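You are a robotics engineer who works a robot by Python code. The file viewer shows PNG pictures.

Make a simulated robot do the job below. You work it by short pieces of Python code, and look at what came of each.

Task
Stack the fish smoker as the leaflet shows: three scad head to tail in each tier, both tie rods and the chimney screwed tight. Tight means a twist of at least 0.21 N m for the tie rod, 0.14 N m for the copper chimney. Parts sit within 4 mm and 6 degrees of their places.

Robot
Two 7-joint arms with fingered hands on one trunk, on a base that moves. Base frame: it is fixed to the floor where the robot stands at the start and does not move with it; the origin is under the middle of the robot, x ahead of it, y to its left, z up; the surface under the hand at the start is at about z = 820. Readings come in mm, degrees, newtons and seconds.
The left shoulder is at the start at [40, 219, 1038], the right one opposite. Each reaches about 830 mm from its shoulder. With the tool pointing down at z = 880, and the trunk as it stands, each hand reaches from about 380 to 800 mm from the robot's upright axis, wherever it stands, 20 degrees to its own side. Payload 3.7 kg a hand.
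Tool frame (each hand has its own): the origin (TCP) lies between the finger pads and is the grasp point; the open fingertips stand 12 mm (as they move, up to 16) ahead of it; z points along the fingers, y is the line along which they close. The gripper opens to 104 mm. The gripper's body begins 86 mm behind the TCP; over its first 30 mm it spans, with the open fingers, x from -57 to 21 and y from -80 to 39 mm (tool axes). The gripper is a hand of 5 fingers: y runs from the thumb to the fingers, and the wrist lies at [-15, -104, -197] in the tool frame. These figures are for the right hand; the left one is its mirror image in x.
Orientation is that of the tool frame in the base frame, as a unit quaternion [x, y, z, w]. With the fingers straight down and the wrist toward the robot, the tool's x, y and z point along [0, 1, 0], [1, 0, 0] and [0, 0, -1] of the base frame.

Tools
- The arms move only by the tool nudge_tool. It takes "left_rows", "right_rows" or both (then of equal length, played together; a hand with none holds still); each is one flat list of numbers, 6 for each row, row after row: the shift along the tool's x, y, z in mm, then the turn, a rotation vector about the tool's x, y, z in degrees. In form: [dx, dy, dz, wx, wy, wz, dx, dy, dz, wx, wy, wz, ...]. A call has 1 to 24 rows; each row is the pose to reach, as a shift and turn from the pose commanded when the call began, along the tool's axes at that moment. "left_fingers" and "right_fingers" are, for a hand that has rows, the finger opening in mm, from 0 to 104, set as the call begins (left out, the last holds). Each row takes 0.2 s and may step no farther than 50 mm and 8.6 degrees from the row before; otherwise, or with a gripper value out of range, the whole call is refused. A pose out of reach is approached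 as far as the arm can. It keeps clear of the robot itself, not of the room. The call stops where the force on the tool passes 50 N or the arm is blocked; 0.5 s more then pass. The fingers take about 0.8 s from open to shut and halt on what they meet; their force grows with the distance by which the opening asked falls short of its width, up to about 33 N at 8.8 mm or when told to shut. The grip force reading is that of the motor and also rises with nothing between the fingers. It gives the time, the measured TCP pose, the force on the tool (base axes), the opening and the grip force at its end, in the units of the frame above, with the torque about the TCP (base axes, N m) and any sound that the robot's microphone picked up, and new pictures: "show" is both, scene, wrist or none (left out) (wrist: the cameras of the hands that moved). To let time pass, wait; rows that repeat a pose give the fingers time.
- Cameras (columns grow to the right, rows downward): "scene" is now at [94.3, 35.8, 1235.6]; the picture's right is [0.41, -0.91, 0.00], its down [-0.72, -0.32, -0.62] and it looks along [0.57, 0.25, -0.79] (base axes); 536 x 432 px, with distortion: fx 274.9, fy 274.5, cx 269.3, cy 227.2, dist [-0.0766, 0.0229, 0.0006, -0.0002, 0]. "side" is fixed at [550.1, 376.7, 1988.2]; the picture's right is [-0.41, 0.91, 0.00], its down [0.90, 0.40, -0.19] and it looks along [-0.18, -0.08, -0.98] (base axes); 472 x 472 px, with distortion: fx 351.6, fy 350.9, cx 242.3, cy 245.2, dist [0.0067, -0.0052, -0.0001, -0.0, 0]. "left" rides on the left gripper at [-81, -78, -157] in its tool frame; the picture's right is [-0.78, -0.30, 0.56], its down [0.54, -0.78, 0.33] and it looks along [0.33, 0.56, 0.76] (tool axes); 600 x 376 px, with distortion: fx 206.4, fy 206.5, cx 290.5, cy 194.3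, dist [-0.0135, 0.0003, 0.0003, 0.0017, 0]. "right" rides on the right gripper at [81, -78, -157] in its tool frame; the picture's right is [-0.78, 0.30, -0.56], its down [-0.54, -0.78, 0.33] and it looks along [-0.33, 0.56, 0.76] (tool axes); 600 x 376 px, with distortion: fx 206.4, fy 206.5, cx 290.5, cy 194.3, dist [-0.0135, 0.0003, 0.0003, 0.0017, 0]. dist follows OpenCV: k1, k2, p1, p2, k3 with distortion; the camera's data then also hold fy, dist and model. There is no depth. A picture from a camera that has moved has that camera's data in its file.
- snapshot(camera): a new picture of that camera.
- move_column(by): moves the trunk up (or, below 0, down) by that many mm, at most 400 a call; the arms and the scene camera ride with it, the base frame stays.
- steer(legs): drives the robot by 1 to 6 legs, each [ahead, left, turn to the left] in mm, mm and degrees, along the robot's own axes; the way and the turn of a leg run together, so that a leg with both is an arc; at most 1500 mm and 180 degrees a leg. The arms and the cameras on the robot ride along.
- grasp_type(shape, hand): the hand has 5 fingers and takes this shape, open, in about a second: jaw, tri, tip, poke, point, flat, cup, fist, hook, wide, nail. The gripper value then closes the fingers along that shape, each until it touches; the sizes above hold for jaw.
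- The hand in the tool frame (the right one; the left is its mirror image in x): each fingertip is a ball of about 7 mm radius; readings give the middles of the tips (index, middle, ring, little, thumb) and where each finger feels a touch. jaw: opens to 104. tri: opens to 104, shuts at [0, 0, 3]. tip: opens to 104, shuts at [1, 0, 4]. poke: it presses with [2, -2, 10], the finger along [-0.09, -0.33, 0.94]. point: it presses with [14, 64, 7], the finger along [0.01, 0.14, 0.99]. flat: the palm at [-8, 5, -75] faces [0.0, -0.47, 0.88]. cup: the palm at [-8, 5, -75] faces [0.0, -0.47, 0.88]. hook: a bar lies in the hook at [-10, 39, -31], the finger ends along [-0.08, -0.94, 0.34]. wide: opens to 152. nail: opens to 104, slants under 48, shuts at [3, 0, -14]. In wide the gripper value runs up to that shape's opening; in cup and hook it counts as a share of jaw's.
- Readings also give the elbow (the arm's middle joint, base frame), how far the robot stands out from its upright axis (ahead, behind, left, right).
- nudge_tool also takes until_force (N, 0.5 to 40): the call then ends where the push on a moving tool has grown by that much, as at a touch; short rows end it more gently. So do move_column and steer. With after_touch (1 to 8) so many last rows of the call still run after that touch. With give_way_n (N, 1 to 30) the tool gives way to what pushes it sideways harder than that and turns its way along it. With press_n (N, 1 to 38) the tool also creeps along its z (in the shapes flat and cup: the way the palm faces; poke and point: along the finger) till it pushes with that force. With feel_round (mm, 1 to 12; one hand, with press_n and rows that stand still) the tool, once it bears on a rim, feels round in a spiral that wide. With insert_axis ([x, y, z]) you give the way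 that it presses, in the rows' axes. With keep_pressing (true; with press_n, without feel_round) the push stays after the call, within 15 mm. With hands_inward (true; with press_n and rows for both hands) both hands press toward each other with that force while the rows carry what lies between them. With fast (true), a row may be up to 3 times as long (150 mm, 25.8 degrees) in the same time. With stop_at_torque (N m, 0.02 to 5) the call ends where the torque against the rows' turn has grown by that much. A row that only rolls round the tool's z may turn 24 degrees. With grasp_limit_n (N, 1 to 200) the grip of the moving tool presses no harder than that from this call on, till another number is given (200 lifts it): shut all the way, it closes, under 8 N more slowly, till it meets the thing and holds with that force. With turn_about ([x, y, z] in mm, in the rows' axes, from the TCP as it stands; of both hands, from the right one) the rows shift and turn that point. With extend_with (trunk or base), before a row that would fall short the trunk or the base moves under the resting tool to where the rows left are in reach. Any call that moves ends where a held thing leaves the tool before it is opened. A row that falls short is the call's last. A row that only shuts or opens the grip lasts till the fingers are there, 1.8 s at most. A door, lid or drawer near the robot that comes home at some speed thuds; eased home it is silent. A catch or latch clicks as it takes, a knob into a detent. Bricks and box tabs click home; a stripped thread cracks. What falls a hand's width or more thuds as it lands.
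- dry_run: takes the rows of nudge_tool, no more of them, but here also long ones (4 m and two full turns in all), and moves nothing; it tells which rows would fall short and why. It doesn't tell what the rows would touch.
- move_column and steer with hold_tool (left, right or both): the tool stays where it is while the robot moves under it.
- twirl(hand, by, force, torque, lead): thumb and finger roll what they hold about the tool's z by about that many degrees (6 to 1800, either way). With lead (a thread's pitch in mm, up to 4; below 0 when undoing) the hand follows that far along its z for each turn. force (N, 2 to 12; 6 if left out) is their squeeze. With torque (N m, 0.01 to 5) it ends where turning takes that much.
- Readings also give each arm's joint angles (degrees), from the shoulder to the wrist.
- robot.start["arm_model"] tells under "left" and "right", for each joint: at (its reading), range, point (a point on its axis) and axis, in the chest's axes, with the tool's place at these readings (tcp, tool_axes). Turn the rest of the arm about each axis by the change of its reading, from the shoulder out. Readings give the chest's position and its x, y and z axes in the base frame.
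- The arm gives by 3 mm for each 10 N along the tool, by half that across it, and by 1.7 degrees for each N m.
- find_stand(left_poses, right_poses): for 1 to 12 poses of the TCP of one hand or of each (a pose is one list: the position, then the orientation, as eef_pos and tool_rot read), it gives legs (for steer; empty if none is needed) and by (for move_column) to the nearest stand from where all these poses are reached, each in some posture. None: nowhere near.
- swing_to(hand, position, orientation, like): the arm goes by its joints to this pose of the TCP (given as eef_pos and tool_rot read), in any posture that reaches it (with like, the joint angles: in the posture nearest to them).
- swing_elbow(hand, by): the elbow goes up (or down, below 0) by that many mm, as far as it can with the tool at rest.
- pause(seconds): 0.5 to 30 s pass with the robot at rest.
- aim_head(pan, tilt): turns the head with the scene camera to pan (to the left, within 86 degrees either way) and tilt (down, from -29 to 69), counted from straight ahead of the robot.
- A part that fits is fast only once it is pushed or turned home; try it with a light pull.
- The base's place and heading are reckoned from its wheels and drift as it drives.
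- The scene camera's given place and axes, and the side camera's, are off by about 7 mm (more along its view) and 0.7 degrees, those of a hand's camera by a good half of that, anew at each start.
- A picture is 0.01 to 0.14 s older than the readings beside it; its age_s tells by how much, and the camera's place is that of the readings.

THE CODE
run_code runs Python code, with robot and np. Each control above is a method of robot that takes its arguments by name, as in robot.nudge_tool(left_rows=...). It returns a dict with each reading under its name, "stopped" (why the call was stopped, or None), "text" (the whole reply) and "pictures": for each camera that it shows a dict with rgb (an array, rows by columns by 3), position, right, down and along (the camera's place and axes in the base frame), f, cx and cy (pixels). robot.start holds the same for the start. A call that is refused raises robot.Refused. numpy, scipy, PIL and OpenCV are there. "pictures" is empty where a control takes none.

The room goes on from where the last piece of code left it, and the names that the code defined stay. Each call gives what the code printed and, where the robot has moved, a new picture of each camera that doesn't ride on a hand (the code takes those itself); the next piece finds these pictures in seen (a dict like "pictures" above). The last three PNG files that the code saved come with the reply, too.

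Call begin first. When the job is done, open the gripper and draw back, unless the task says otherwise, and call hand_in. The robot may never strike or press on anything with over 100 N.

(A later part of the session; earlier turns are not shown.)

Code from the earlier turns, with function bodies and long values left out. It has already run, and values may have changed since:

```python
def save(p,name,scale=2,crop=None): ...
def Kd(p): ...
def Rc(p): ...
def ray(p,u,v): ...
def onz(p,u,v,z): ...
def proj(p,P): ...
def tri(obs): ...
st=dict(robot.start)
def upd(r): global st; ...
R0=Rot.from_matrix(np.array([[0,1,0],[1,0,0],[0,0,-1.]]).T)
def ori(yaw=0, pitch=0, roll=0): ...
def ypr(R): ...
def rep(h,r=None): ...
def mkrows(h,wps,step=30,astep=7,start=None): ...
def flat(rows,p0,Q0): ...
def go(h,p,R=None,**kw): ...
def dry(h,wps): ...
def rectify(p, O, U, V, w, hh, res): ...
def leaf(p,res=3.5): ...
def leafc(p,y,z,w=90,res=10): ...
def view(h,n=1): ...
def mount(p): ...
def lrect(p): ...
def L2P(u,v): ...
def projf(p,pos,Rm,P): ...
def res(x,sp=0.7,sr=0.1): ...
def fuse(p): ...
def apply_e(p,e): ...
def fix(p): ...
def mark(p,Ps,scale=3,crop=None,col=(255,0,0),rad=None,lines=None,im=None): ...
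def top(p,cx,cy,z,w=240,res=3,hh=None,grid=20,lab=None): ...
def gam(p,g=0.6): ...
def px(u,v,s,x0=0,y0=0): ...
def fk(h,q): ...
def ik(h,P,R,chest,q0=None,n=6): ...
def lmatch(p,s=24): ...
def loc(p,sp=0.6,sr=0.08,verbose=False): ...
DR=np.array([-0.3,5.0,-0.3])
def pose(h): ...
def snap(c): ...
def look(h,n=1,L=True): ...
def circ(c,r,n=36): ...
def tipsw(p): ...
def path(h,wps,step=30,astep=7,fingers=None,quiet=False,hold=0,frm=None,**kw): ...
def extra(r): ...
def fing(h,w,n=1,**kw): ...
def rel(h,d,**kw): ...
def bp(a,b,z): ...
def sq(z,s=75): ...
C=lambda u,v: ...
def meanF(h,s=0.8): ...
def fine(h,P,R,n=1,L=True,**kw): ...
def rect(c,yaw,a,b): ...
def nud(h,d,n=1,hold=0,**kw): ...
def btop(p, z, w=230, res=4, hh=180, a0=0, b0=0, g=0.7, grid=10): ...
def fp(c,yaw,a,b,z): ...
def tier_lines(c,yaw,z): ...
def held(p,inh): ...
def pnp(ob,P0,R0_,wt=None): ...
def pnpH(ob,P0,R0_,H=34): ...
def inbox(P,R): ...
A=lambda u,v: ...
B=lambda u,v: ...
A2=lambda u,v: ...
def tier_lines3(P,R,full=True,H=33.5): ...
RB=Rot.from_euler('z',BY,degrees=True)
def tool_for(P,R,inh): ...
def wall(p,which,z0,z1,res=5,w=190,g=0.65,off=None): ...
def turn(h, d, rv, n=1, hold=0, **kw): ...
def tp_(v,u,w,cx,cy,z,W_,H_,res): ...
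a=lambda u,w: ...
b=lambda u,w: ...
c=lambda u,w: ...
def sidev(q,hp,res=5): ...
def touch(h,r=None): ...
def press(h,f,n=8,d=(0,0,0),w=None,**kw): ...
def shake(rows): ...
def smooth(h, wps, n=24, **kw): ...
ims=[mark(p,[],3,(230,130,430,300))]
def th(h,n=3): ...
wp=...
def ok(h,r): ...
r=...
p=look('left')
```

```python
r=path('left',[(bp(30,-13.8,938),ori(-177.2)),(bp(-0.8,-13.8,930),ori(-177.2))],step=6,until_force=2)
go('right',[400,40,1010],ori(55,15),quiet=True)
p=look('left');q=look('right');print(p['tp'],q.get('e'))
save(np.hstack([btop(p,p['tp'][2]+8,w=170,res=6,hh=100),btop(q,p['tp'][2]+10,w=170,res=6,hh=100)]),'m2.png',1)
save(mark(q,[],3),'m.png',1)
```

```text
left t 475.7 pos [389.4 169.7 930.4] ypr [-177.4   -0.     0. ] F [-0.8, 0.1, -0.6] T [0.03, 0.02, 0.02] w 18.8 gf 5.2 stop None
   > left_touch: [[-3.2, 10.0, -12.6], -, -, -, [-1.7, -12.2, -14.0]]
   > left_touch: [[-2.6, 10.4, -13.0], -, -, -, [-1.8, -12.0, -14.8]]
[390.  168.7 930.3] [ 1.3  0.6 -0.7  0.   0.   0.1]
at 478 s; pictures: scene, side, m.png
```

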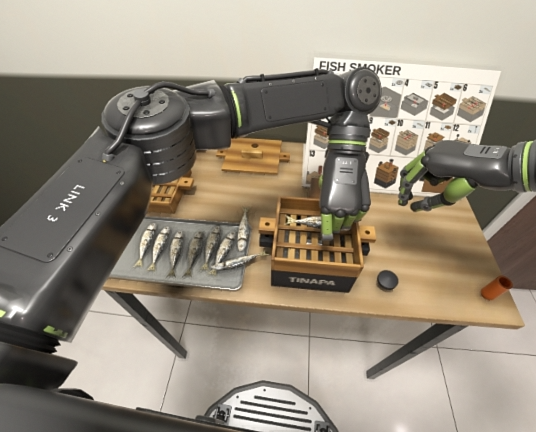

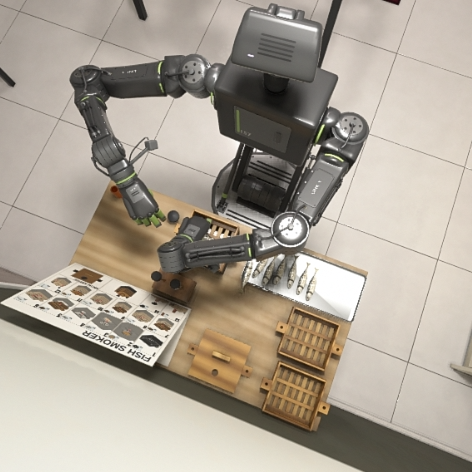

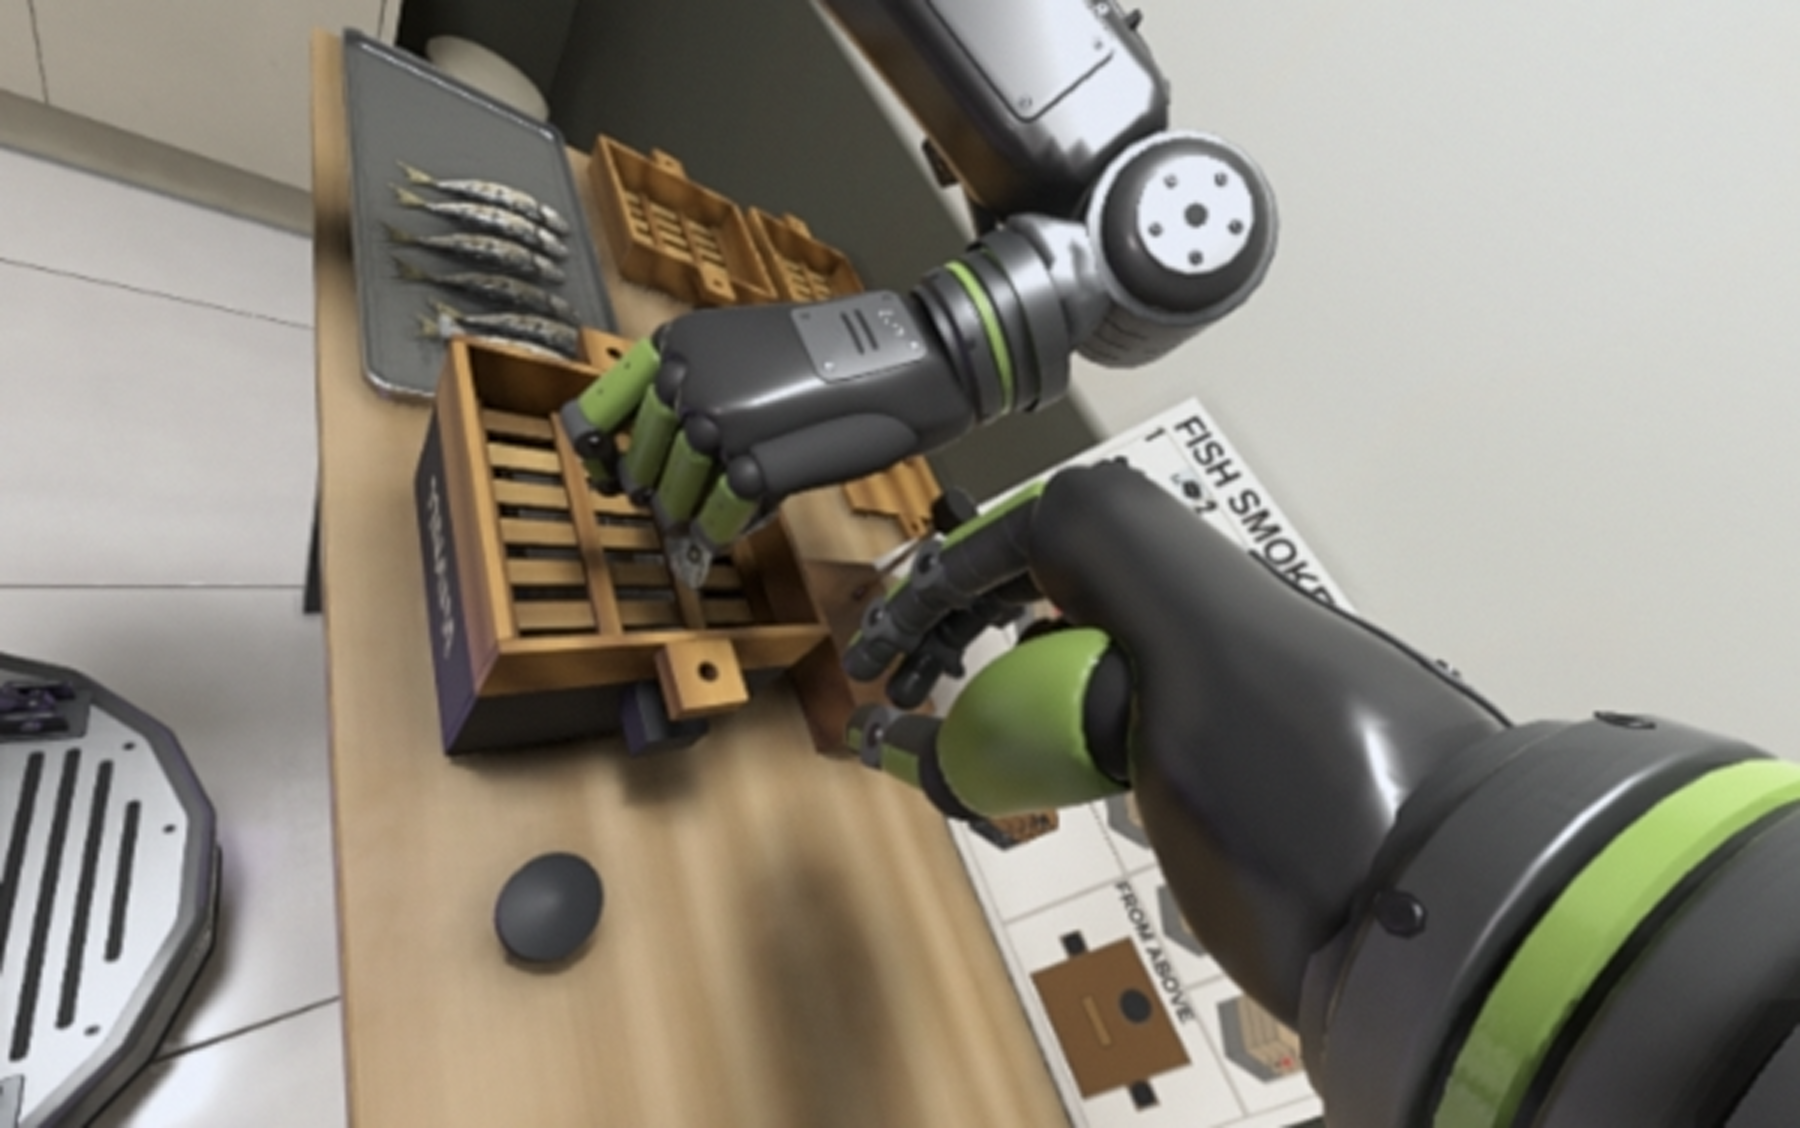

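```python
s=loc(fix(snap('scene')),3,0.3,True)
z=p['tp'][2]+8
save(np.vstack([np.hstack([btop(p,z,w=170,res=5,hh=90),btop(q,z+2,w=170,res=5,hh=90)]),np.hstack([btop(s,z,w=170,res=5,hh=90),btop(p,925.5,w=170,res=5,hh=90,b0=30)])]),'m2.png',1)
```

```text
140 [0.06, -1.47, 1.99, 0.07, 0.13, 0.1]
at 478 s; pictures: m2.png
```

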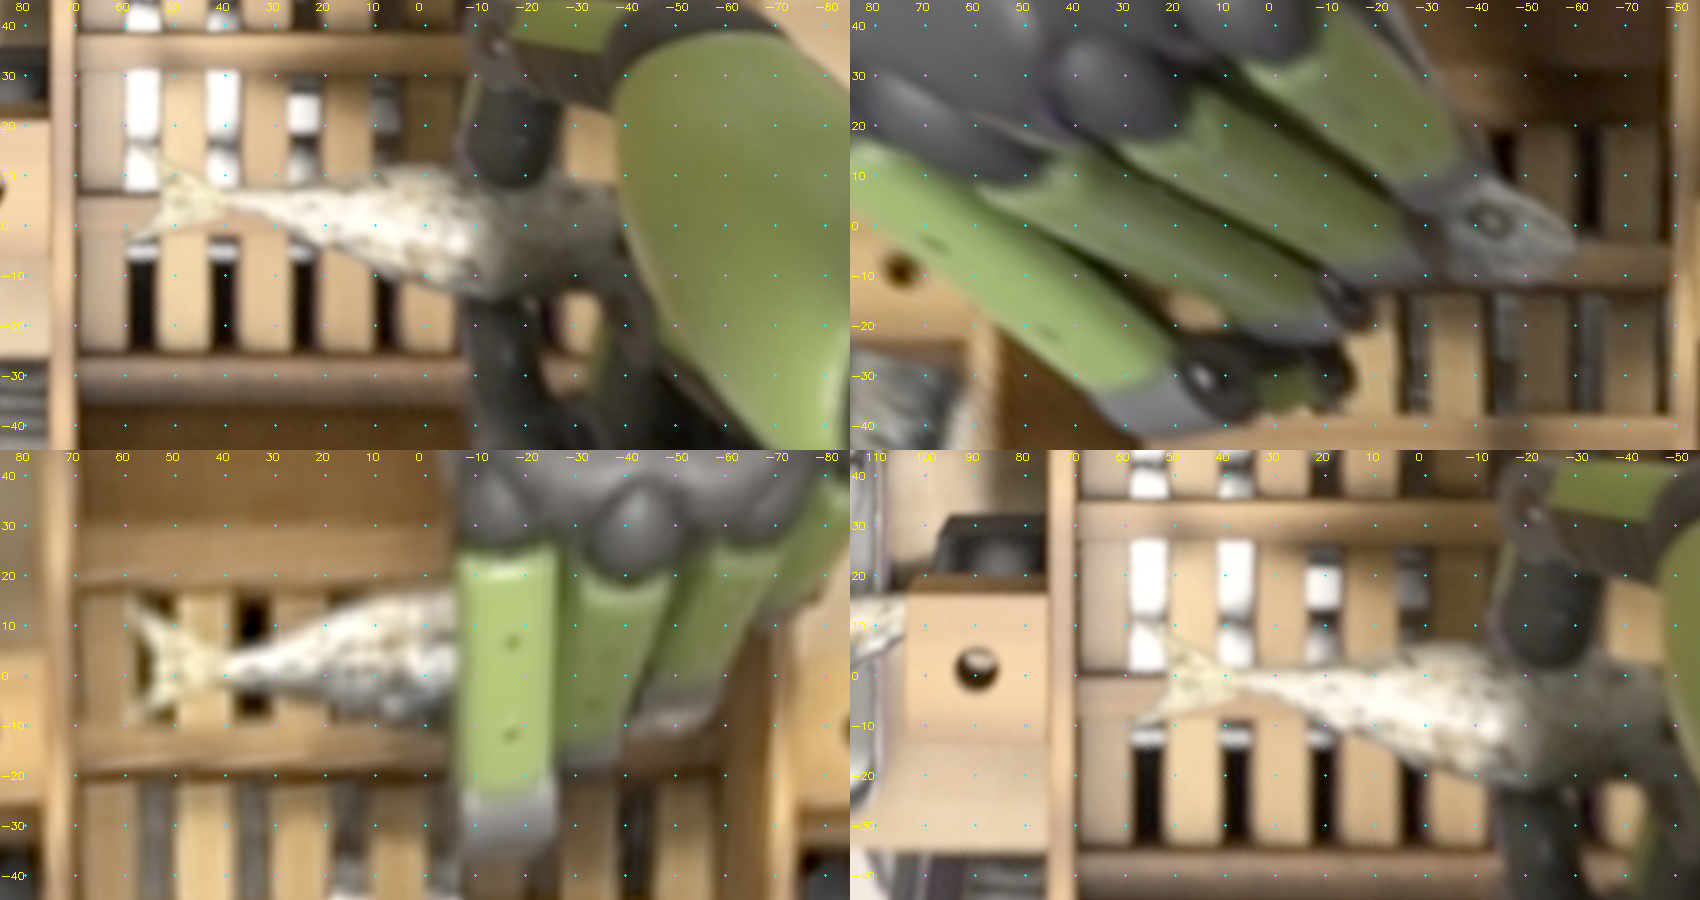

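```python
turn('left',RB.apply([0.5,-1,-25]),[0,0,3],5,0)
r=nud('left',[0,0,-22],11,until_force=1.5);rep('left');print(r.get('left_touch'))
nud('left',[0,0,1.0])
p=look('left')
fing('left',34,3)
nud('left',[0,0,50],6,1)
path('left',[(bp(20,100,975),ori(-150)),([420,360,985],ori(-80))],hold=1)
p=look('left');go('right',[410,100,1010],ori(40,10),quiet=True);q=look('right')
save(np.hstack([btop(p,894,w=170,res=5,hh=160),btop(q,894,w=170,res=5,hh=160)]),'m2.png',1)
```

```text
> stopped in row 10 (left hand): the force on the tool changed by as much as was asked; the commanded pose now lies on the row's line, as far along as the tool go
left t 482.4 pos [391.2 168.7 889.4] ypr [-174.3   -0.2   -0.2] F [-0.6, 0.3, -0.2] T [0.0, 0.02, 0.0] w 19.0 gf 5.4 stop stopped in row 10 (left hand): the force on the tool changed by as much as was asked; the commanded pose now lies on the row's line, as far along as the tool got
[[-4.3, 12.3, -12.4], None, None, None, [-2.1, -12.2, -15.4]]
left t 485.0 pos [389.1 169.6 890.7] ypr [-174.3   -0.2   -0.2] F [-0.2, 0.2, -0.4] T [0.0, 0.02, -0.03] w 33.9 gf 0.1 stop None
   > left_mean force: [0.05, -0.18, 0.01]
   > right_mean force: [0.13, 0.06, 0.11]
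left t 490.1 pos [416.1 360.8 983.7] ypr [-79.6   0.2   0.1] F [-0.5, -0.3, -1.1] T [-0.02, -0.04, -0.02] w 34.0 gf 0.1 stop None
at 493 s; pictures: scene, side, m2.png
```

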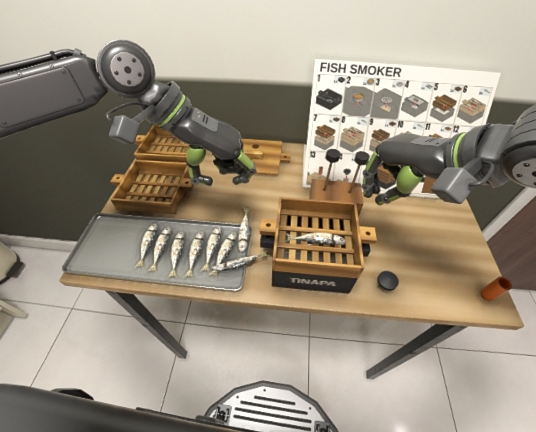

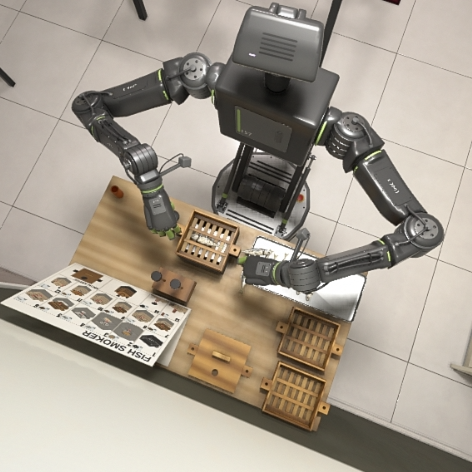

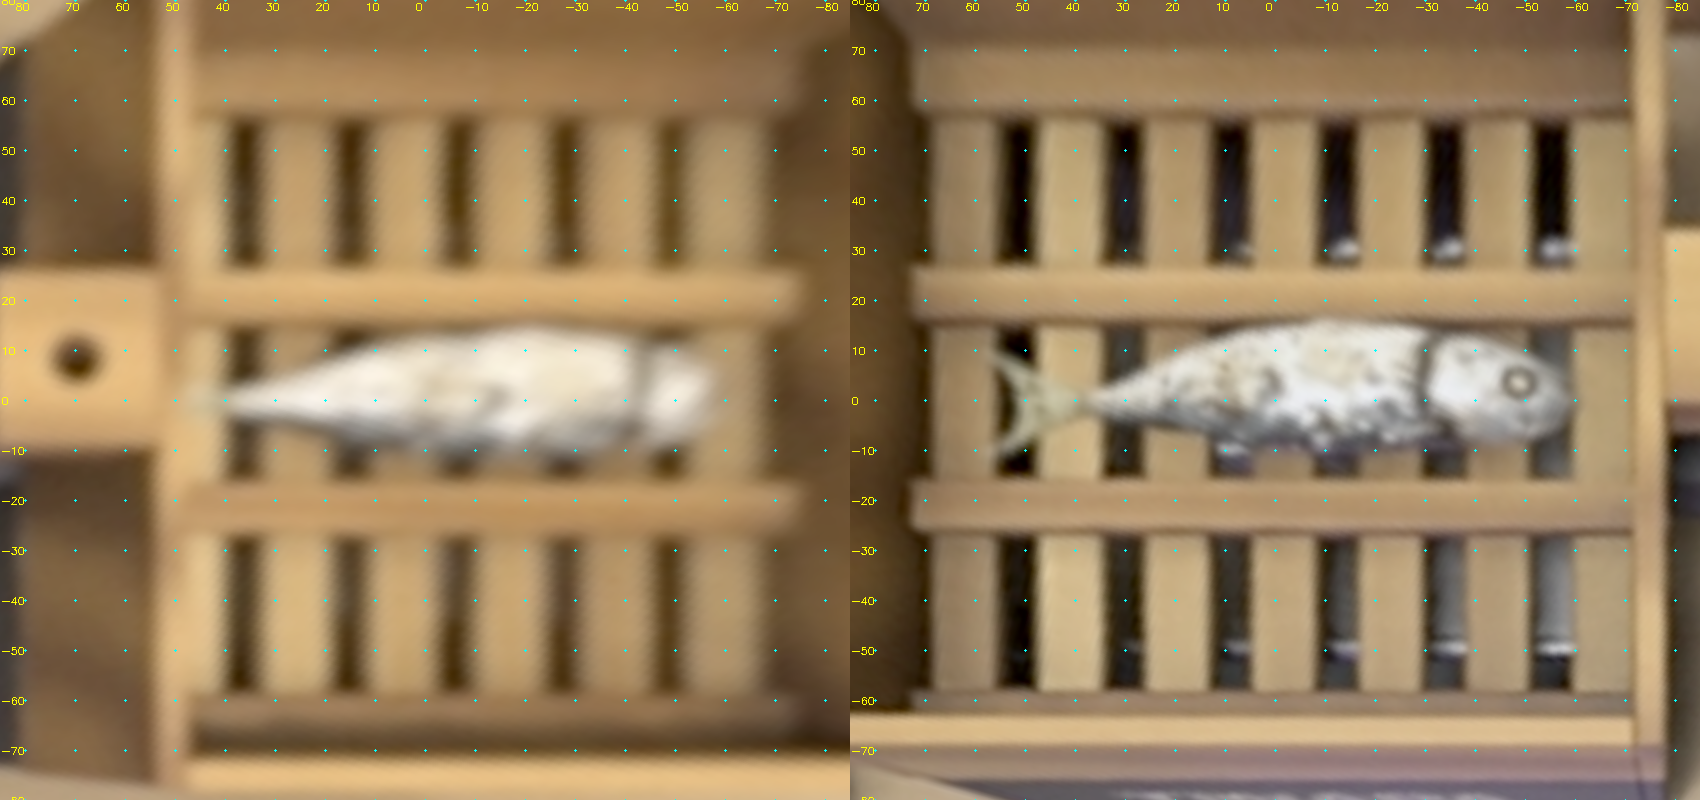

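```python
go('right',[400,20,1010],ori(55,15),quiet=True)
upd(robot.grasp_type(shape='tri',hand='left'))
go('left',[405,560,905],ori(-86,0),hold=1,fingers=28)
p=look('left')
save(top(p,365,505,826,190,6,hh=160,grid=10),'m2.png',1)
```

```text
left t 497.6 pos [403.3 558.8 908.1] ypr [-85.9  -0.   -0.2] F [-0.2, 0.3, 0.7] T [-0.02, -0.02, 0.0] w 28.3 gf 0.0 stop None
at 498 s; pictures: scene, side, m2.png
```

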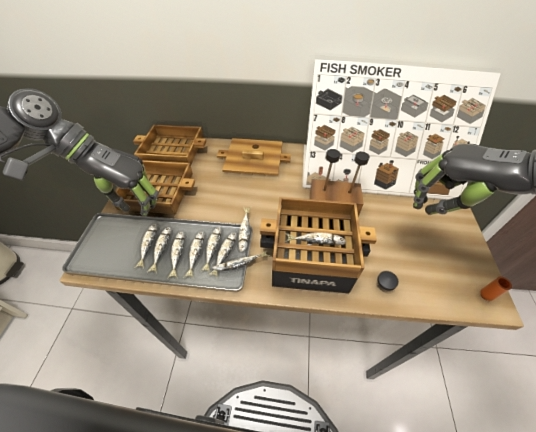

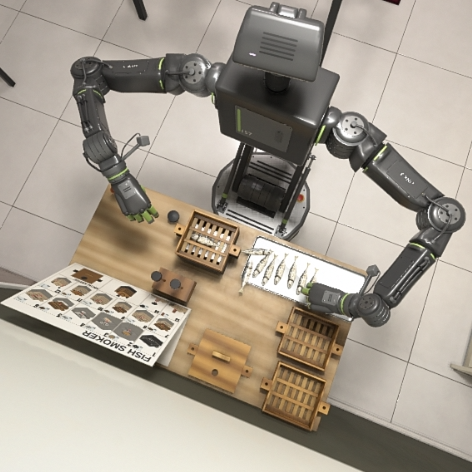

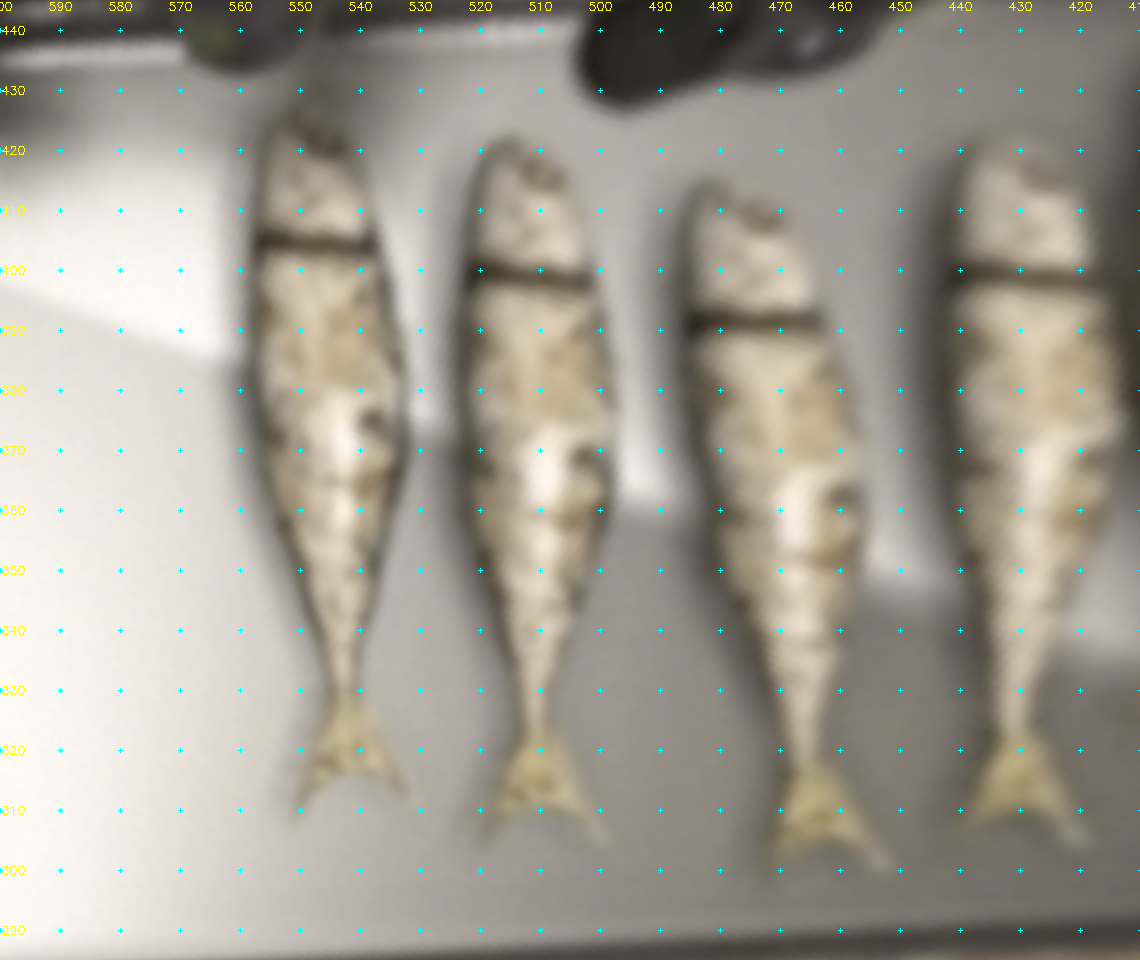

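```python
def slide(c,yaw,tgt,tyaw=2.8):
    R=ori(yaw-90,0);c=np.array(c,float)
    if st['left_shape']!='tri': upd(robot.grasp_type(shape='tri',hand='left'))
    go('left',[c[0],c[1]+0.8,865],R,quiet=True,hold=1,fingers=28)
    fine('left',[c[0],c[1]+0.8,845],R)
    press('left',1.5,10)
    nud('left',[0,0,0.8]);r=upd(robot.nudge_tool(left_rows=[0.]*12,left_fingers=0,grasp_limit_n=3));print(st['left_gripper_width'],r.get('left_touch'))
    p0=pose('left')[0];d=np.array([tgt[0]-p0[0],tgt[1]-2.5-p0[1],0.3])
    turn('left',d,[0,0,tyaw-yaw],max(6,int(np.linalg.norm(d)/6)) if np.linalg.norm(d)<140 else 23,1)
    upd(robot.nudge_tool(left_rows=[0.]*12,left_fingers=33))
    nud('left',[12,-15,0],1,0) if False else None
    nud('left',[0,0,48],3,1)
    upd(robot.grasp_type(shape='nail',hand='left'));upd(robot.nudge_tool(left_rows=[0.]*12,left_fingers=38))
    nud('left',[25,-25,0],2,1)
    p=look('left');save(top(p,365,tgt[1],826,130,6,hh=160,grid=10),'m2.png',1);return p
p=slide((379,547.3),5.2,(370,615))
```

```text
at [379.1 547.6 843.7] [-84.9  -0.    0.2]
press [378.5 547.6 839.9] [-0.2, -0.3, 0.6] 27.4 0.1 [None, [5.7, 34.0, 1.8], None, None, None] None
16.4 [[-8.5, 9.0, 7.2], [7.8, 9.8, 5.5], None, None, [0.0, -11.9, 7.5]]
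at 514 s; pictures: scene, side, m2.png
```

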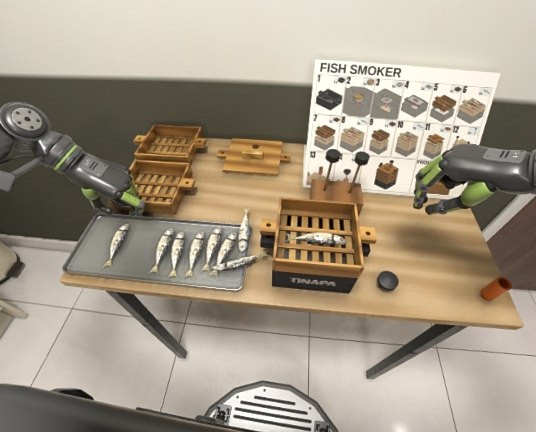

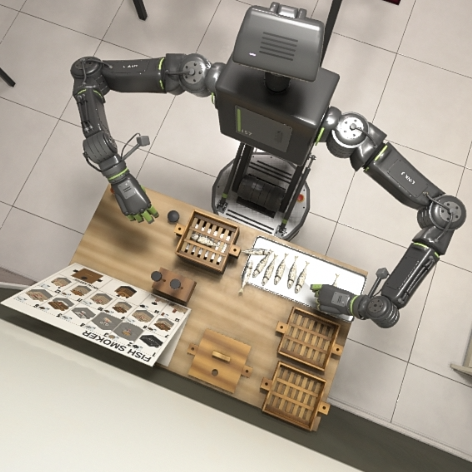

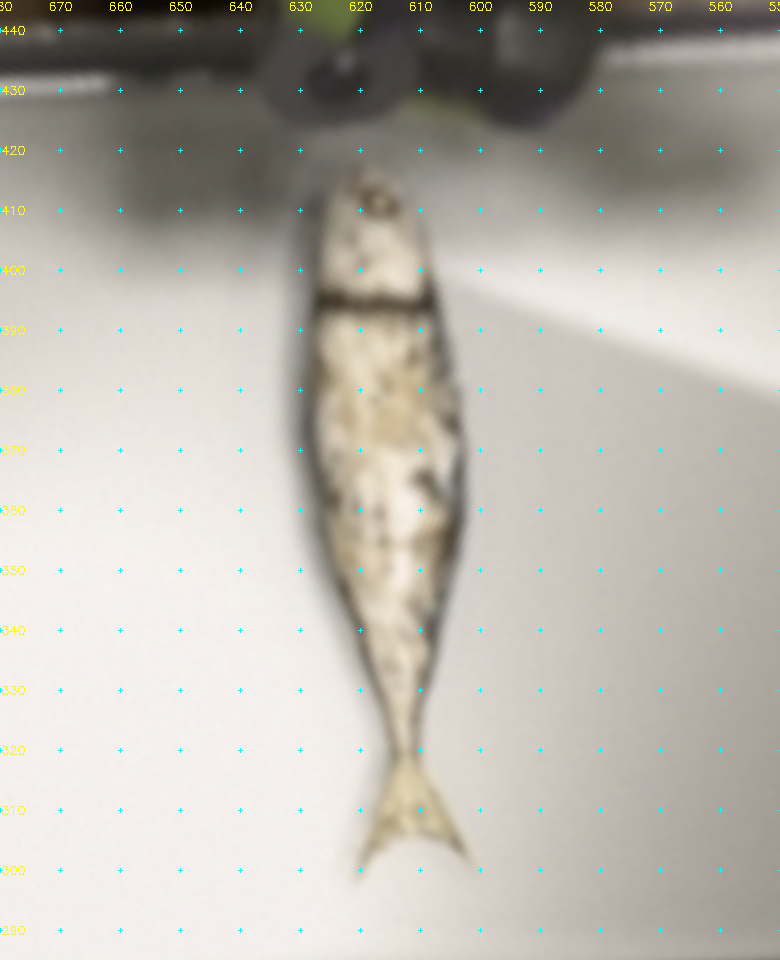

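```python
def nailpick(c,yaw,p=None):
    R=ori(yaw-90,0);P=np.array([c[0],c[1],0.])-R.apply([-2.4,-1,0]);
    go('left',[P[0],P[1],850],R,frm=p,quiet=True,hold=1,step=20)
    fine('left',[P[0],P[1],828],R)
    press('left',3,14)
    press('left',3,10,w=0,grasp_limit_n=5)
    pg=look('left')
    r=nud('left',[0,0,16],3,2)
    if not ok('left',r): return None
    if shake([[0,10,0,0,0,0],[0,-10,-8,0,0,3],[0,0,0,0,0,0]]*3): return None
    T=th('left',2);return pg
def carry(yawt,a,zr):
    # zr: rim height of the tier
    R=ori(yawt,0);p0,Q0=pose('left');zc=zr+14
    mid=ori((ypr(Q0)[0]+yawt)/2,0)
    r=smooth('left',[([p0[0],p0[1],853],Q0),([385,(p0[1]+430)/2,855],mid),([410,430,857],R)],n=24)
    if not ok('left',r): return False
    r=smooth('left',[([425,410,zc],R)],n=int((zc-857)/7))
    if not ok('left',r): return False
    b=13.8 if abs(yawt)<90 else -13.8
    r=path('left',[(bp(42,b,zc),R)]+([(bp(a,b,zc),R)] if a!=42 else []),step=5,until_force=2.5)
    return ok('left',r)
def inspect():
    p=look('left');q=look('right');s=loc(fix(snap('scene')),3,0.3);z=p['tp'][2]+8
    print(inbox(p['tp'],p['tR']*R0.inv()),p.get('e'))
    a0=round(inbox(p['tp'],p['tR'])[0][0]/10)*10
    save(np.vstack([np.hstack([btop(p,z,w=180,res=5,hh=90,a0=a0),btop(q,z,w=180,res=5,hh=90,a0=a0)]),np.hstack([btop(s,z,w=180,res=5,hh=90,a0=a0),btop(p,ZR,w=180,res=5,hh=90,a0=a0,b0=25*(1 if abs(ypr(p['tR'])[0])>90 else -1))])]),'m2.png',1)
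    return p,q
ZR=925.5
pg=nailpick((369.5,616),4.2,p)
if pg is not None and carry(2.8,42,ZR): p,q=inspect()
```

```text
at [372.8 615.1 827.2] [-85.7   0.2   0.3]
press [372.  615.1 815.7] [-1.5, -0.4, 2.2] 37.9 0.1 [[-4.9, 22.0, -7.1], None, None, None, None] None
press [372.2 615.6 815.6] [0.6, 0.0, 2.8] 19.1 4.9 [[-4.7, 12.2, -10.6], None, None, None, [-1.7, -13.1, -15.3]] None
526.5 [374.8 614.9 831.1] 19.2 4.8 [[-4.1, 11.7, -13.5], None, None, None, [-1.8, -12.7, -14.3]] None
527.5 [[-4.1, 12.0, -13.1], [-2.2, -13.1, -14.8]] 19.2 5.1 [[-2.9, 16.9, -13.6], [-2.0, -17.7, -14.8]]
left t 533.2 pos [409.6 429.8 857.5] ypr [ 2.6 -0.3 -0.2] F [0.4, 0.4, -1.1] T [0.04, -0.01, -0.02] w 18.7 gf 5.3 stop None
   > left_touch: [[-3.2, 11.5, -12.3], -, -, -, [-2.1, -13.4, -14.2]]
left t 535.7 pos [424.4 409.4 941.1] ypr [ 2.9 -0.   0. ] F [-0.2, -0.5, 0.3] T [-0.03, 0.0, 0.0] w 18.7 gf 5.3 stop None
   > left_touch: [[-2.9, 11.3, -13.2], -, -, -, [-2.4, -13.1, -13.5]]
left t 545.1 pos [431.7 199.4 936.7] ypr [3.1 0.4 0.2] F [-0.1, -0.2, -0.7] T [0.04, -0.01, 0.0] w 18.3 gf 4.9 stop None
   > left_touch: [[-2.6, 9.8, -11.6], -, -, -, [-1.7, -12.7, -14.4]]
(array([ 41.8,  13.8, 938. ]), array([ 0.2, -0.6,  0.2])) [ 0.4  0.2  0.1 -0.1 -0.   0.1]
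at 546 s; pictures: scene, side, m2.png
```

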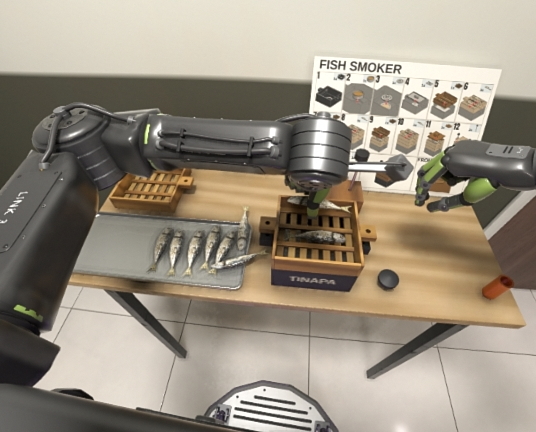

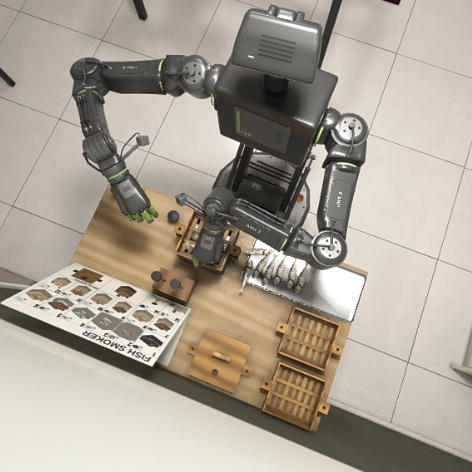

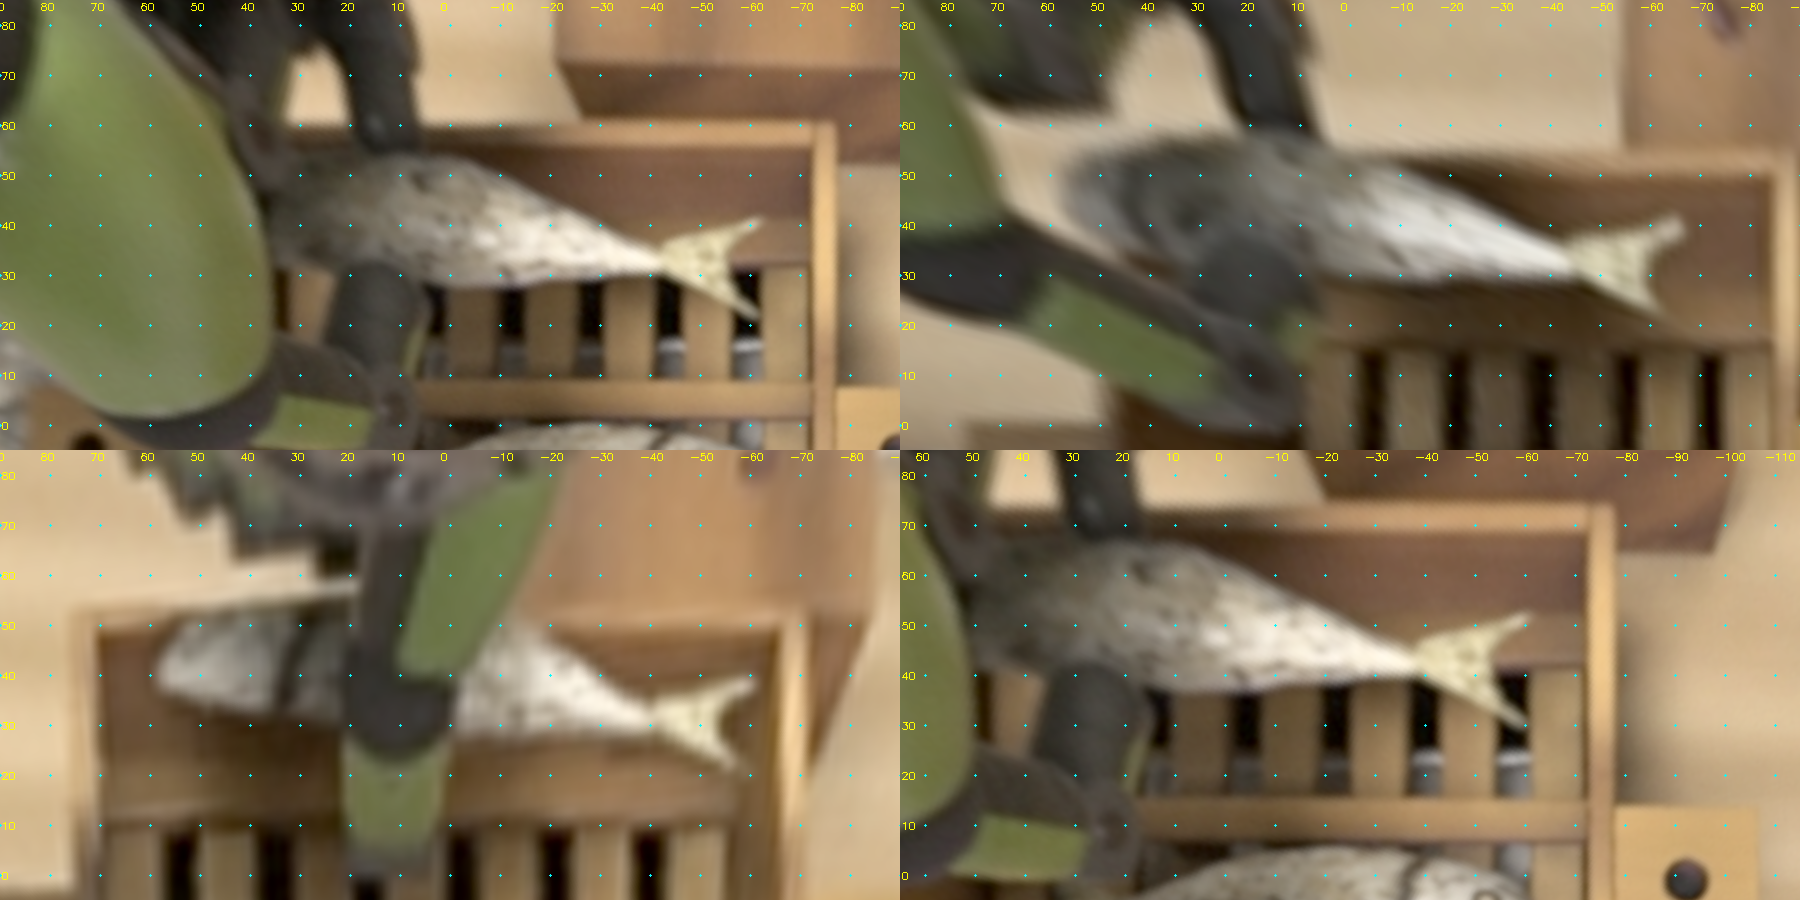

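```python
def bpx(v,u,w,z,a0,b0=0,W_=180,H_=90,res=5): return (v,*proj(v,bp(a0+H_/2-w/res,b0+W_/2-u/res,z))[0])
def fishfit(p,q,s,L,Rr,S,a0):
    z=p['tp'][2]+8
    ob=[bpx(p,*L,z,a0)]+([bpx(q,Rr[0]-900,Rr[1],z,a0)] if Rr else [])+([bpx(s,S[0],S[1]-450,z,a0)] if S else [])
    X,e=tri(ob);ped=inbox(X,RB)[0]
    T=th('left',2);c=inbox(p['tp']+p['tR'].apply(np.nanmean(T,0)),RB)[0]
    d=c-ped;L_=np.linalg.norm(d[:2]);yaw=np.degrees(np.arctan2(-d[0]*np.sign(d[1]),abs(d[1])))
    ctr=ped+d/L_*40.0
    print('ped',ped,e,'grip',c,'len',L_,'yaw',yaw,'centre',ctr);return ctr,yaw
s=loc(fix(snap('scene')),3,0.3)
ctr,yw=fishfit(p,q,s,(660,261),(1568,262),(652,718),40)
```

```text
547.1 [[-2.9, 10.0, -11.7], [-2.5, -12.8, -14.2]] 18.3 4.7 [[-4.0, 15.6, -13.3], [-3.2, -19.5, -15.2]]
ped [ 34.5 -41.3 943.1] [0.3 0.5 0.3] grip [ 40.3  11.  950.9] len 52.686876004135854 yaw -6.329784427413054 centre [ 38.9  -1.6 949. ]
at 547 s; pictures: scene, side
```

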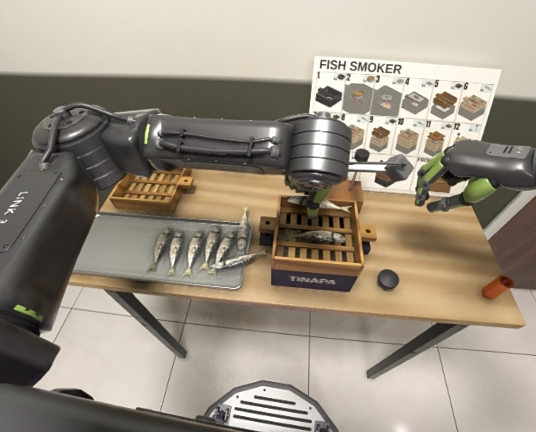

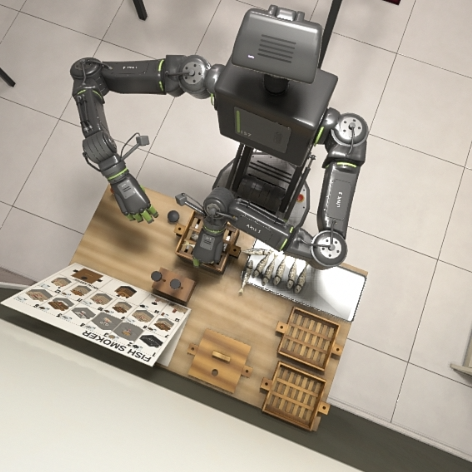

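```python
print(pose('left'))
```

```text
(array([431.7, 199.7, 936.9]), Rotation.from_matrix(array([[-0.1,  1. ,  0. ],
                            [ 1. ,  0.1,  0. ],
                            [ 0. ,  0. , -1. ]])))
at 547 s; pictures: none, as the robot has not moved
```

```python
r=turn('left',RB.apply([0.8,1.4,0]),[0,0,6],2,1)
r=nud('left',[0,0,-30],12,0,until_force=1.5);rep('left');print(r.get('left_touch'))
print(inbox(*pose('left')))
```

```text
> stopped in row 10 (left hand): the force on the tool changed by as much as was asked; the commanded pose now lies on the row's line, as far along as the tool go
left t 550.4 pos [431.4 200.2 917.5] ypr [8.9 0.5 0.1] F [0.4, -0.2, -0.1] T [-0.02, -0.03, 0.01] w 17.9 gf 4.7 stop stopped in row 10 (left hand): the force on the tool changed by as much as was asked; the commanded pose now lies on the row's line, as far along as the tool got
[[-2.8, 13.1, -10.5], None, None, None, [-2.4, -13.8, -14.5]]
(array([ 41.9,  14.5, 917.5]), array([ 96.1,  -0.1, 179.5]))
at 550 s; pictures: scene, side
```

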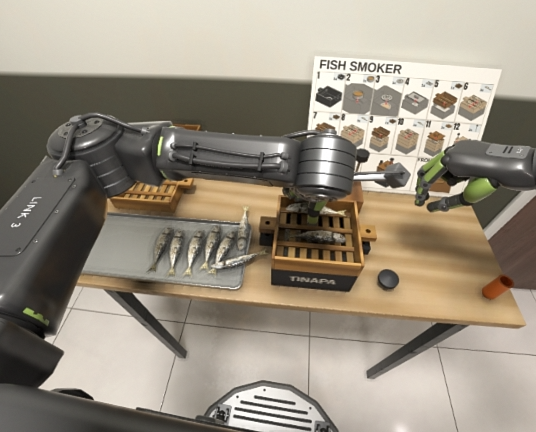

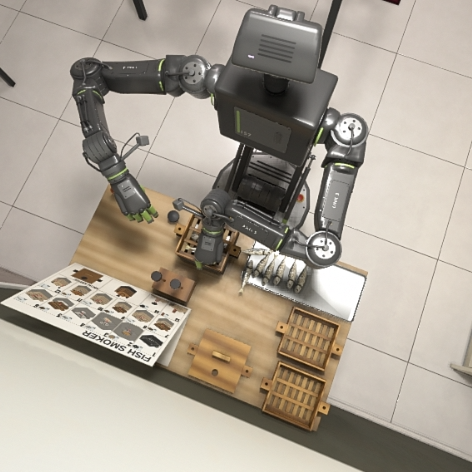

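```python
nud('left',[0,0,1.0]);print(st['left_fingertips'])
p=look('left');q=look('right')
save(np.vstack([gam(p,0.7)['rgb'],gam(q,0.7)['rgb']]) if isinstance(gam(p,0.7),dict) else np.vstack([gam(p,0.7),gam(q,0.7)]),'m1.png',2)
```

```text
[[-4.2, 15.6, -13.1], [9.5, -2.1, -57.0], [24.6, -5.3, -64.0], [36.1, -6.4, -69.5], [-3.2, -19.5, -15.2]]
at 552 s; pictures: scene, side, m1.png
```

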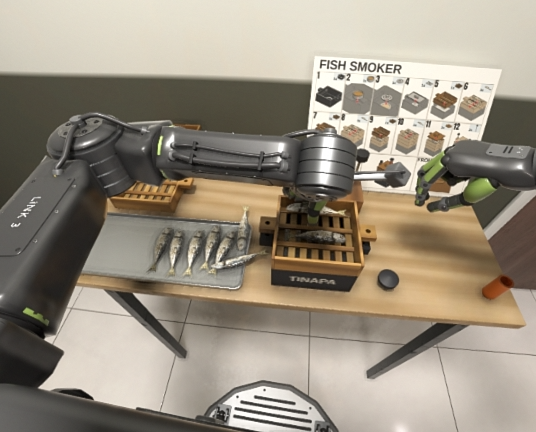

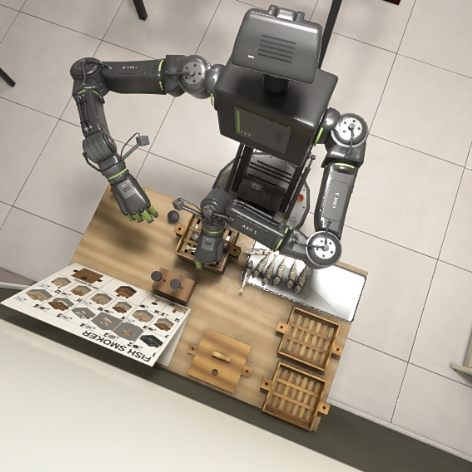

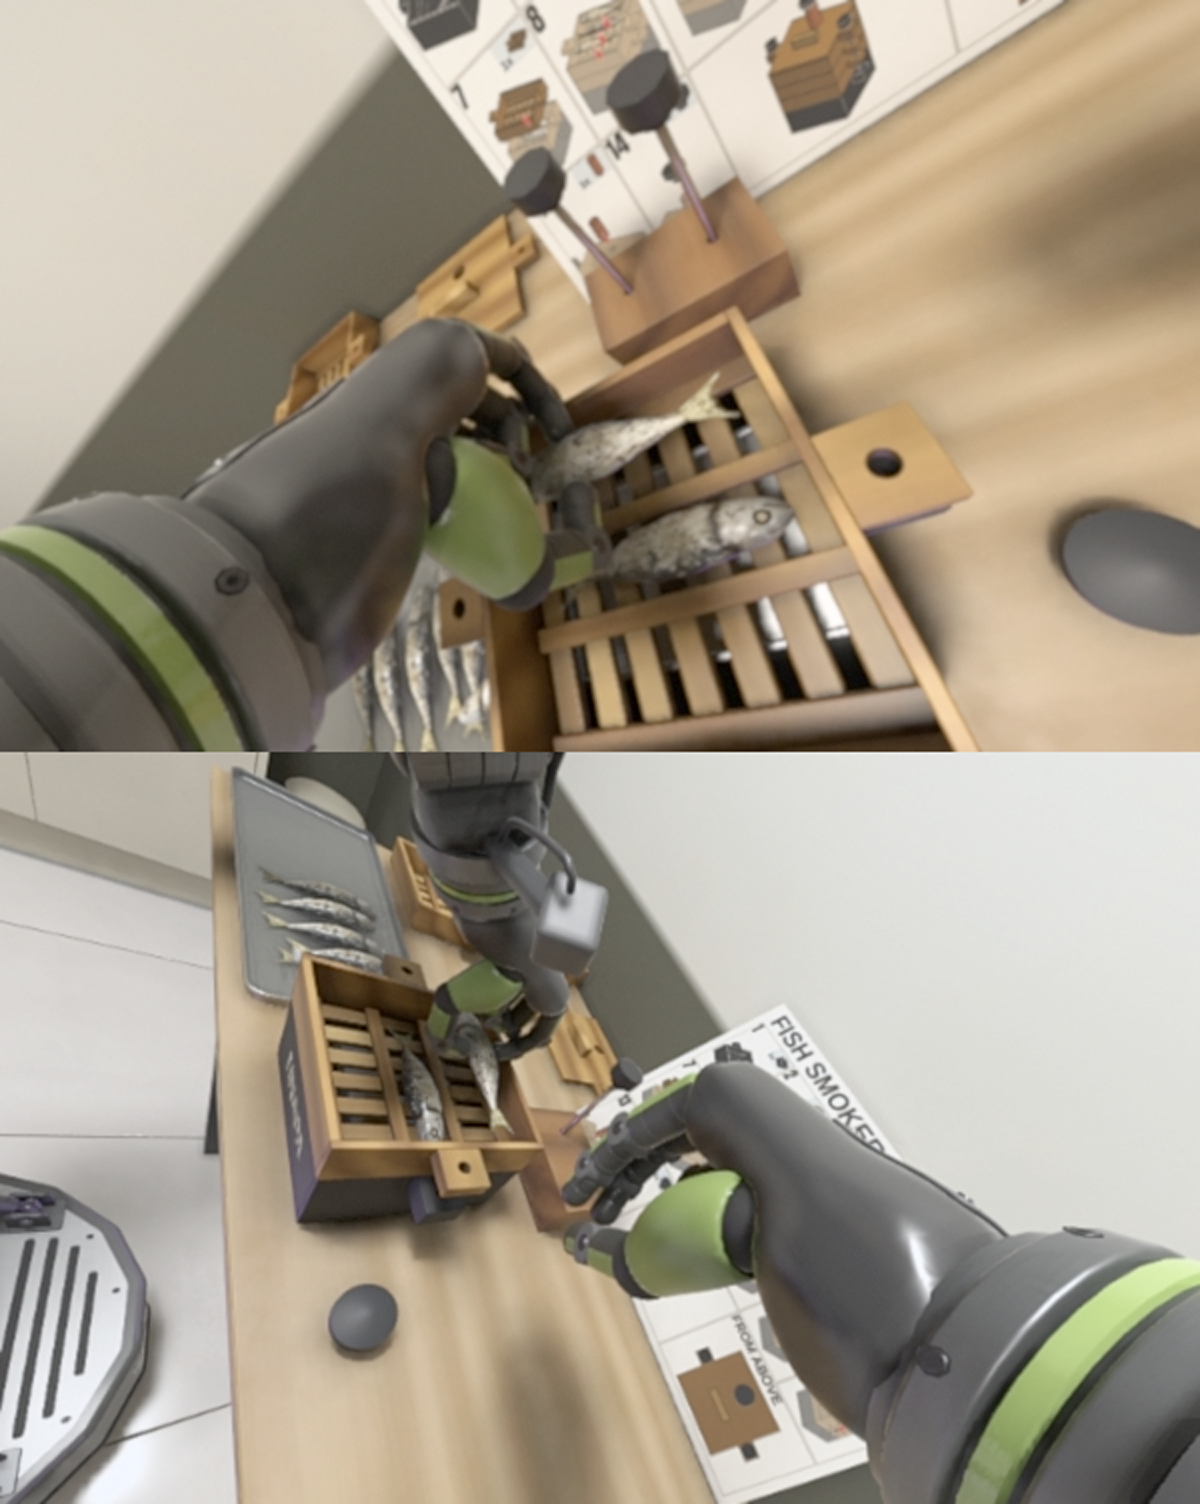

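```python
r=upd(robot.nudge_tool(left_rows=[0.]*18,left_fingers=32));print(r.get('left_touch'),st['left_wrist_force'],st['left_gripper_width'],r.get('heard'))
nud('left',[0,0,35],4,1)
p=look('left');s=loc(fix(snap('scene')),3,0.3)
save(btop(p,ZR-33.5+4,w=200,res=6,hh=170),'m2.png',1)
```

```text
[[-3.5, 29.1, -7.1], None, None, None, None] [-1.4, -0.3, 0.1] 32.9 None
at 555 s; pictures: scene, side, m2.png
```

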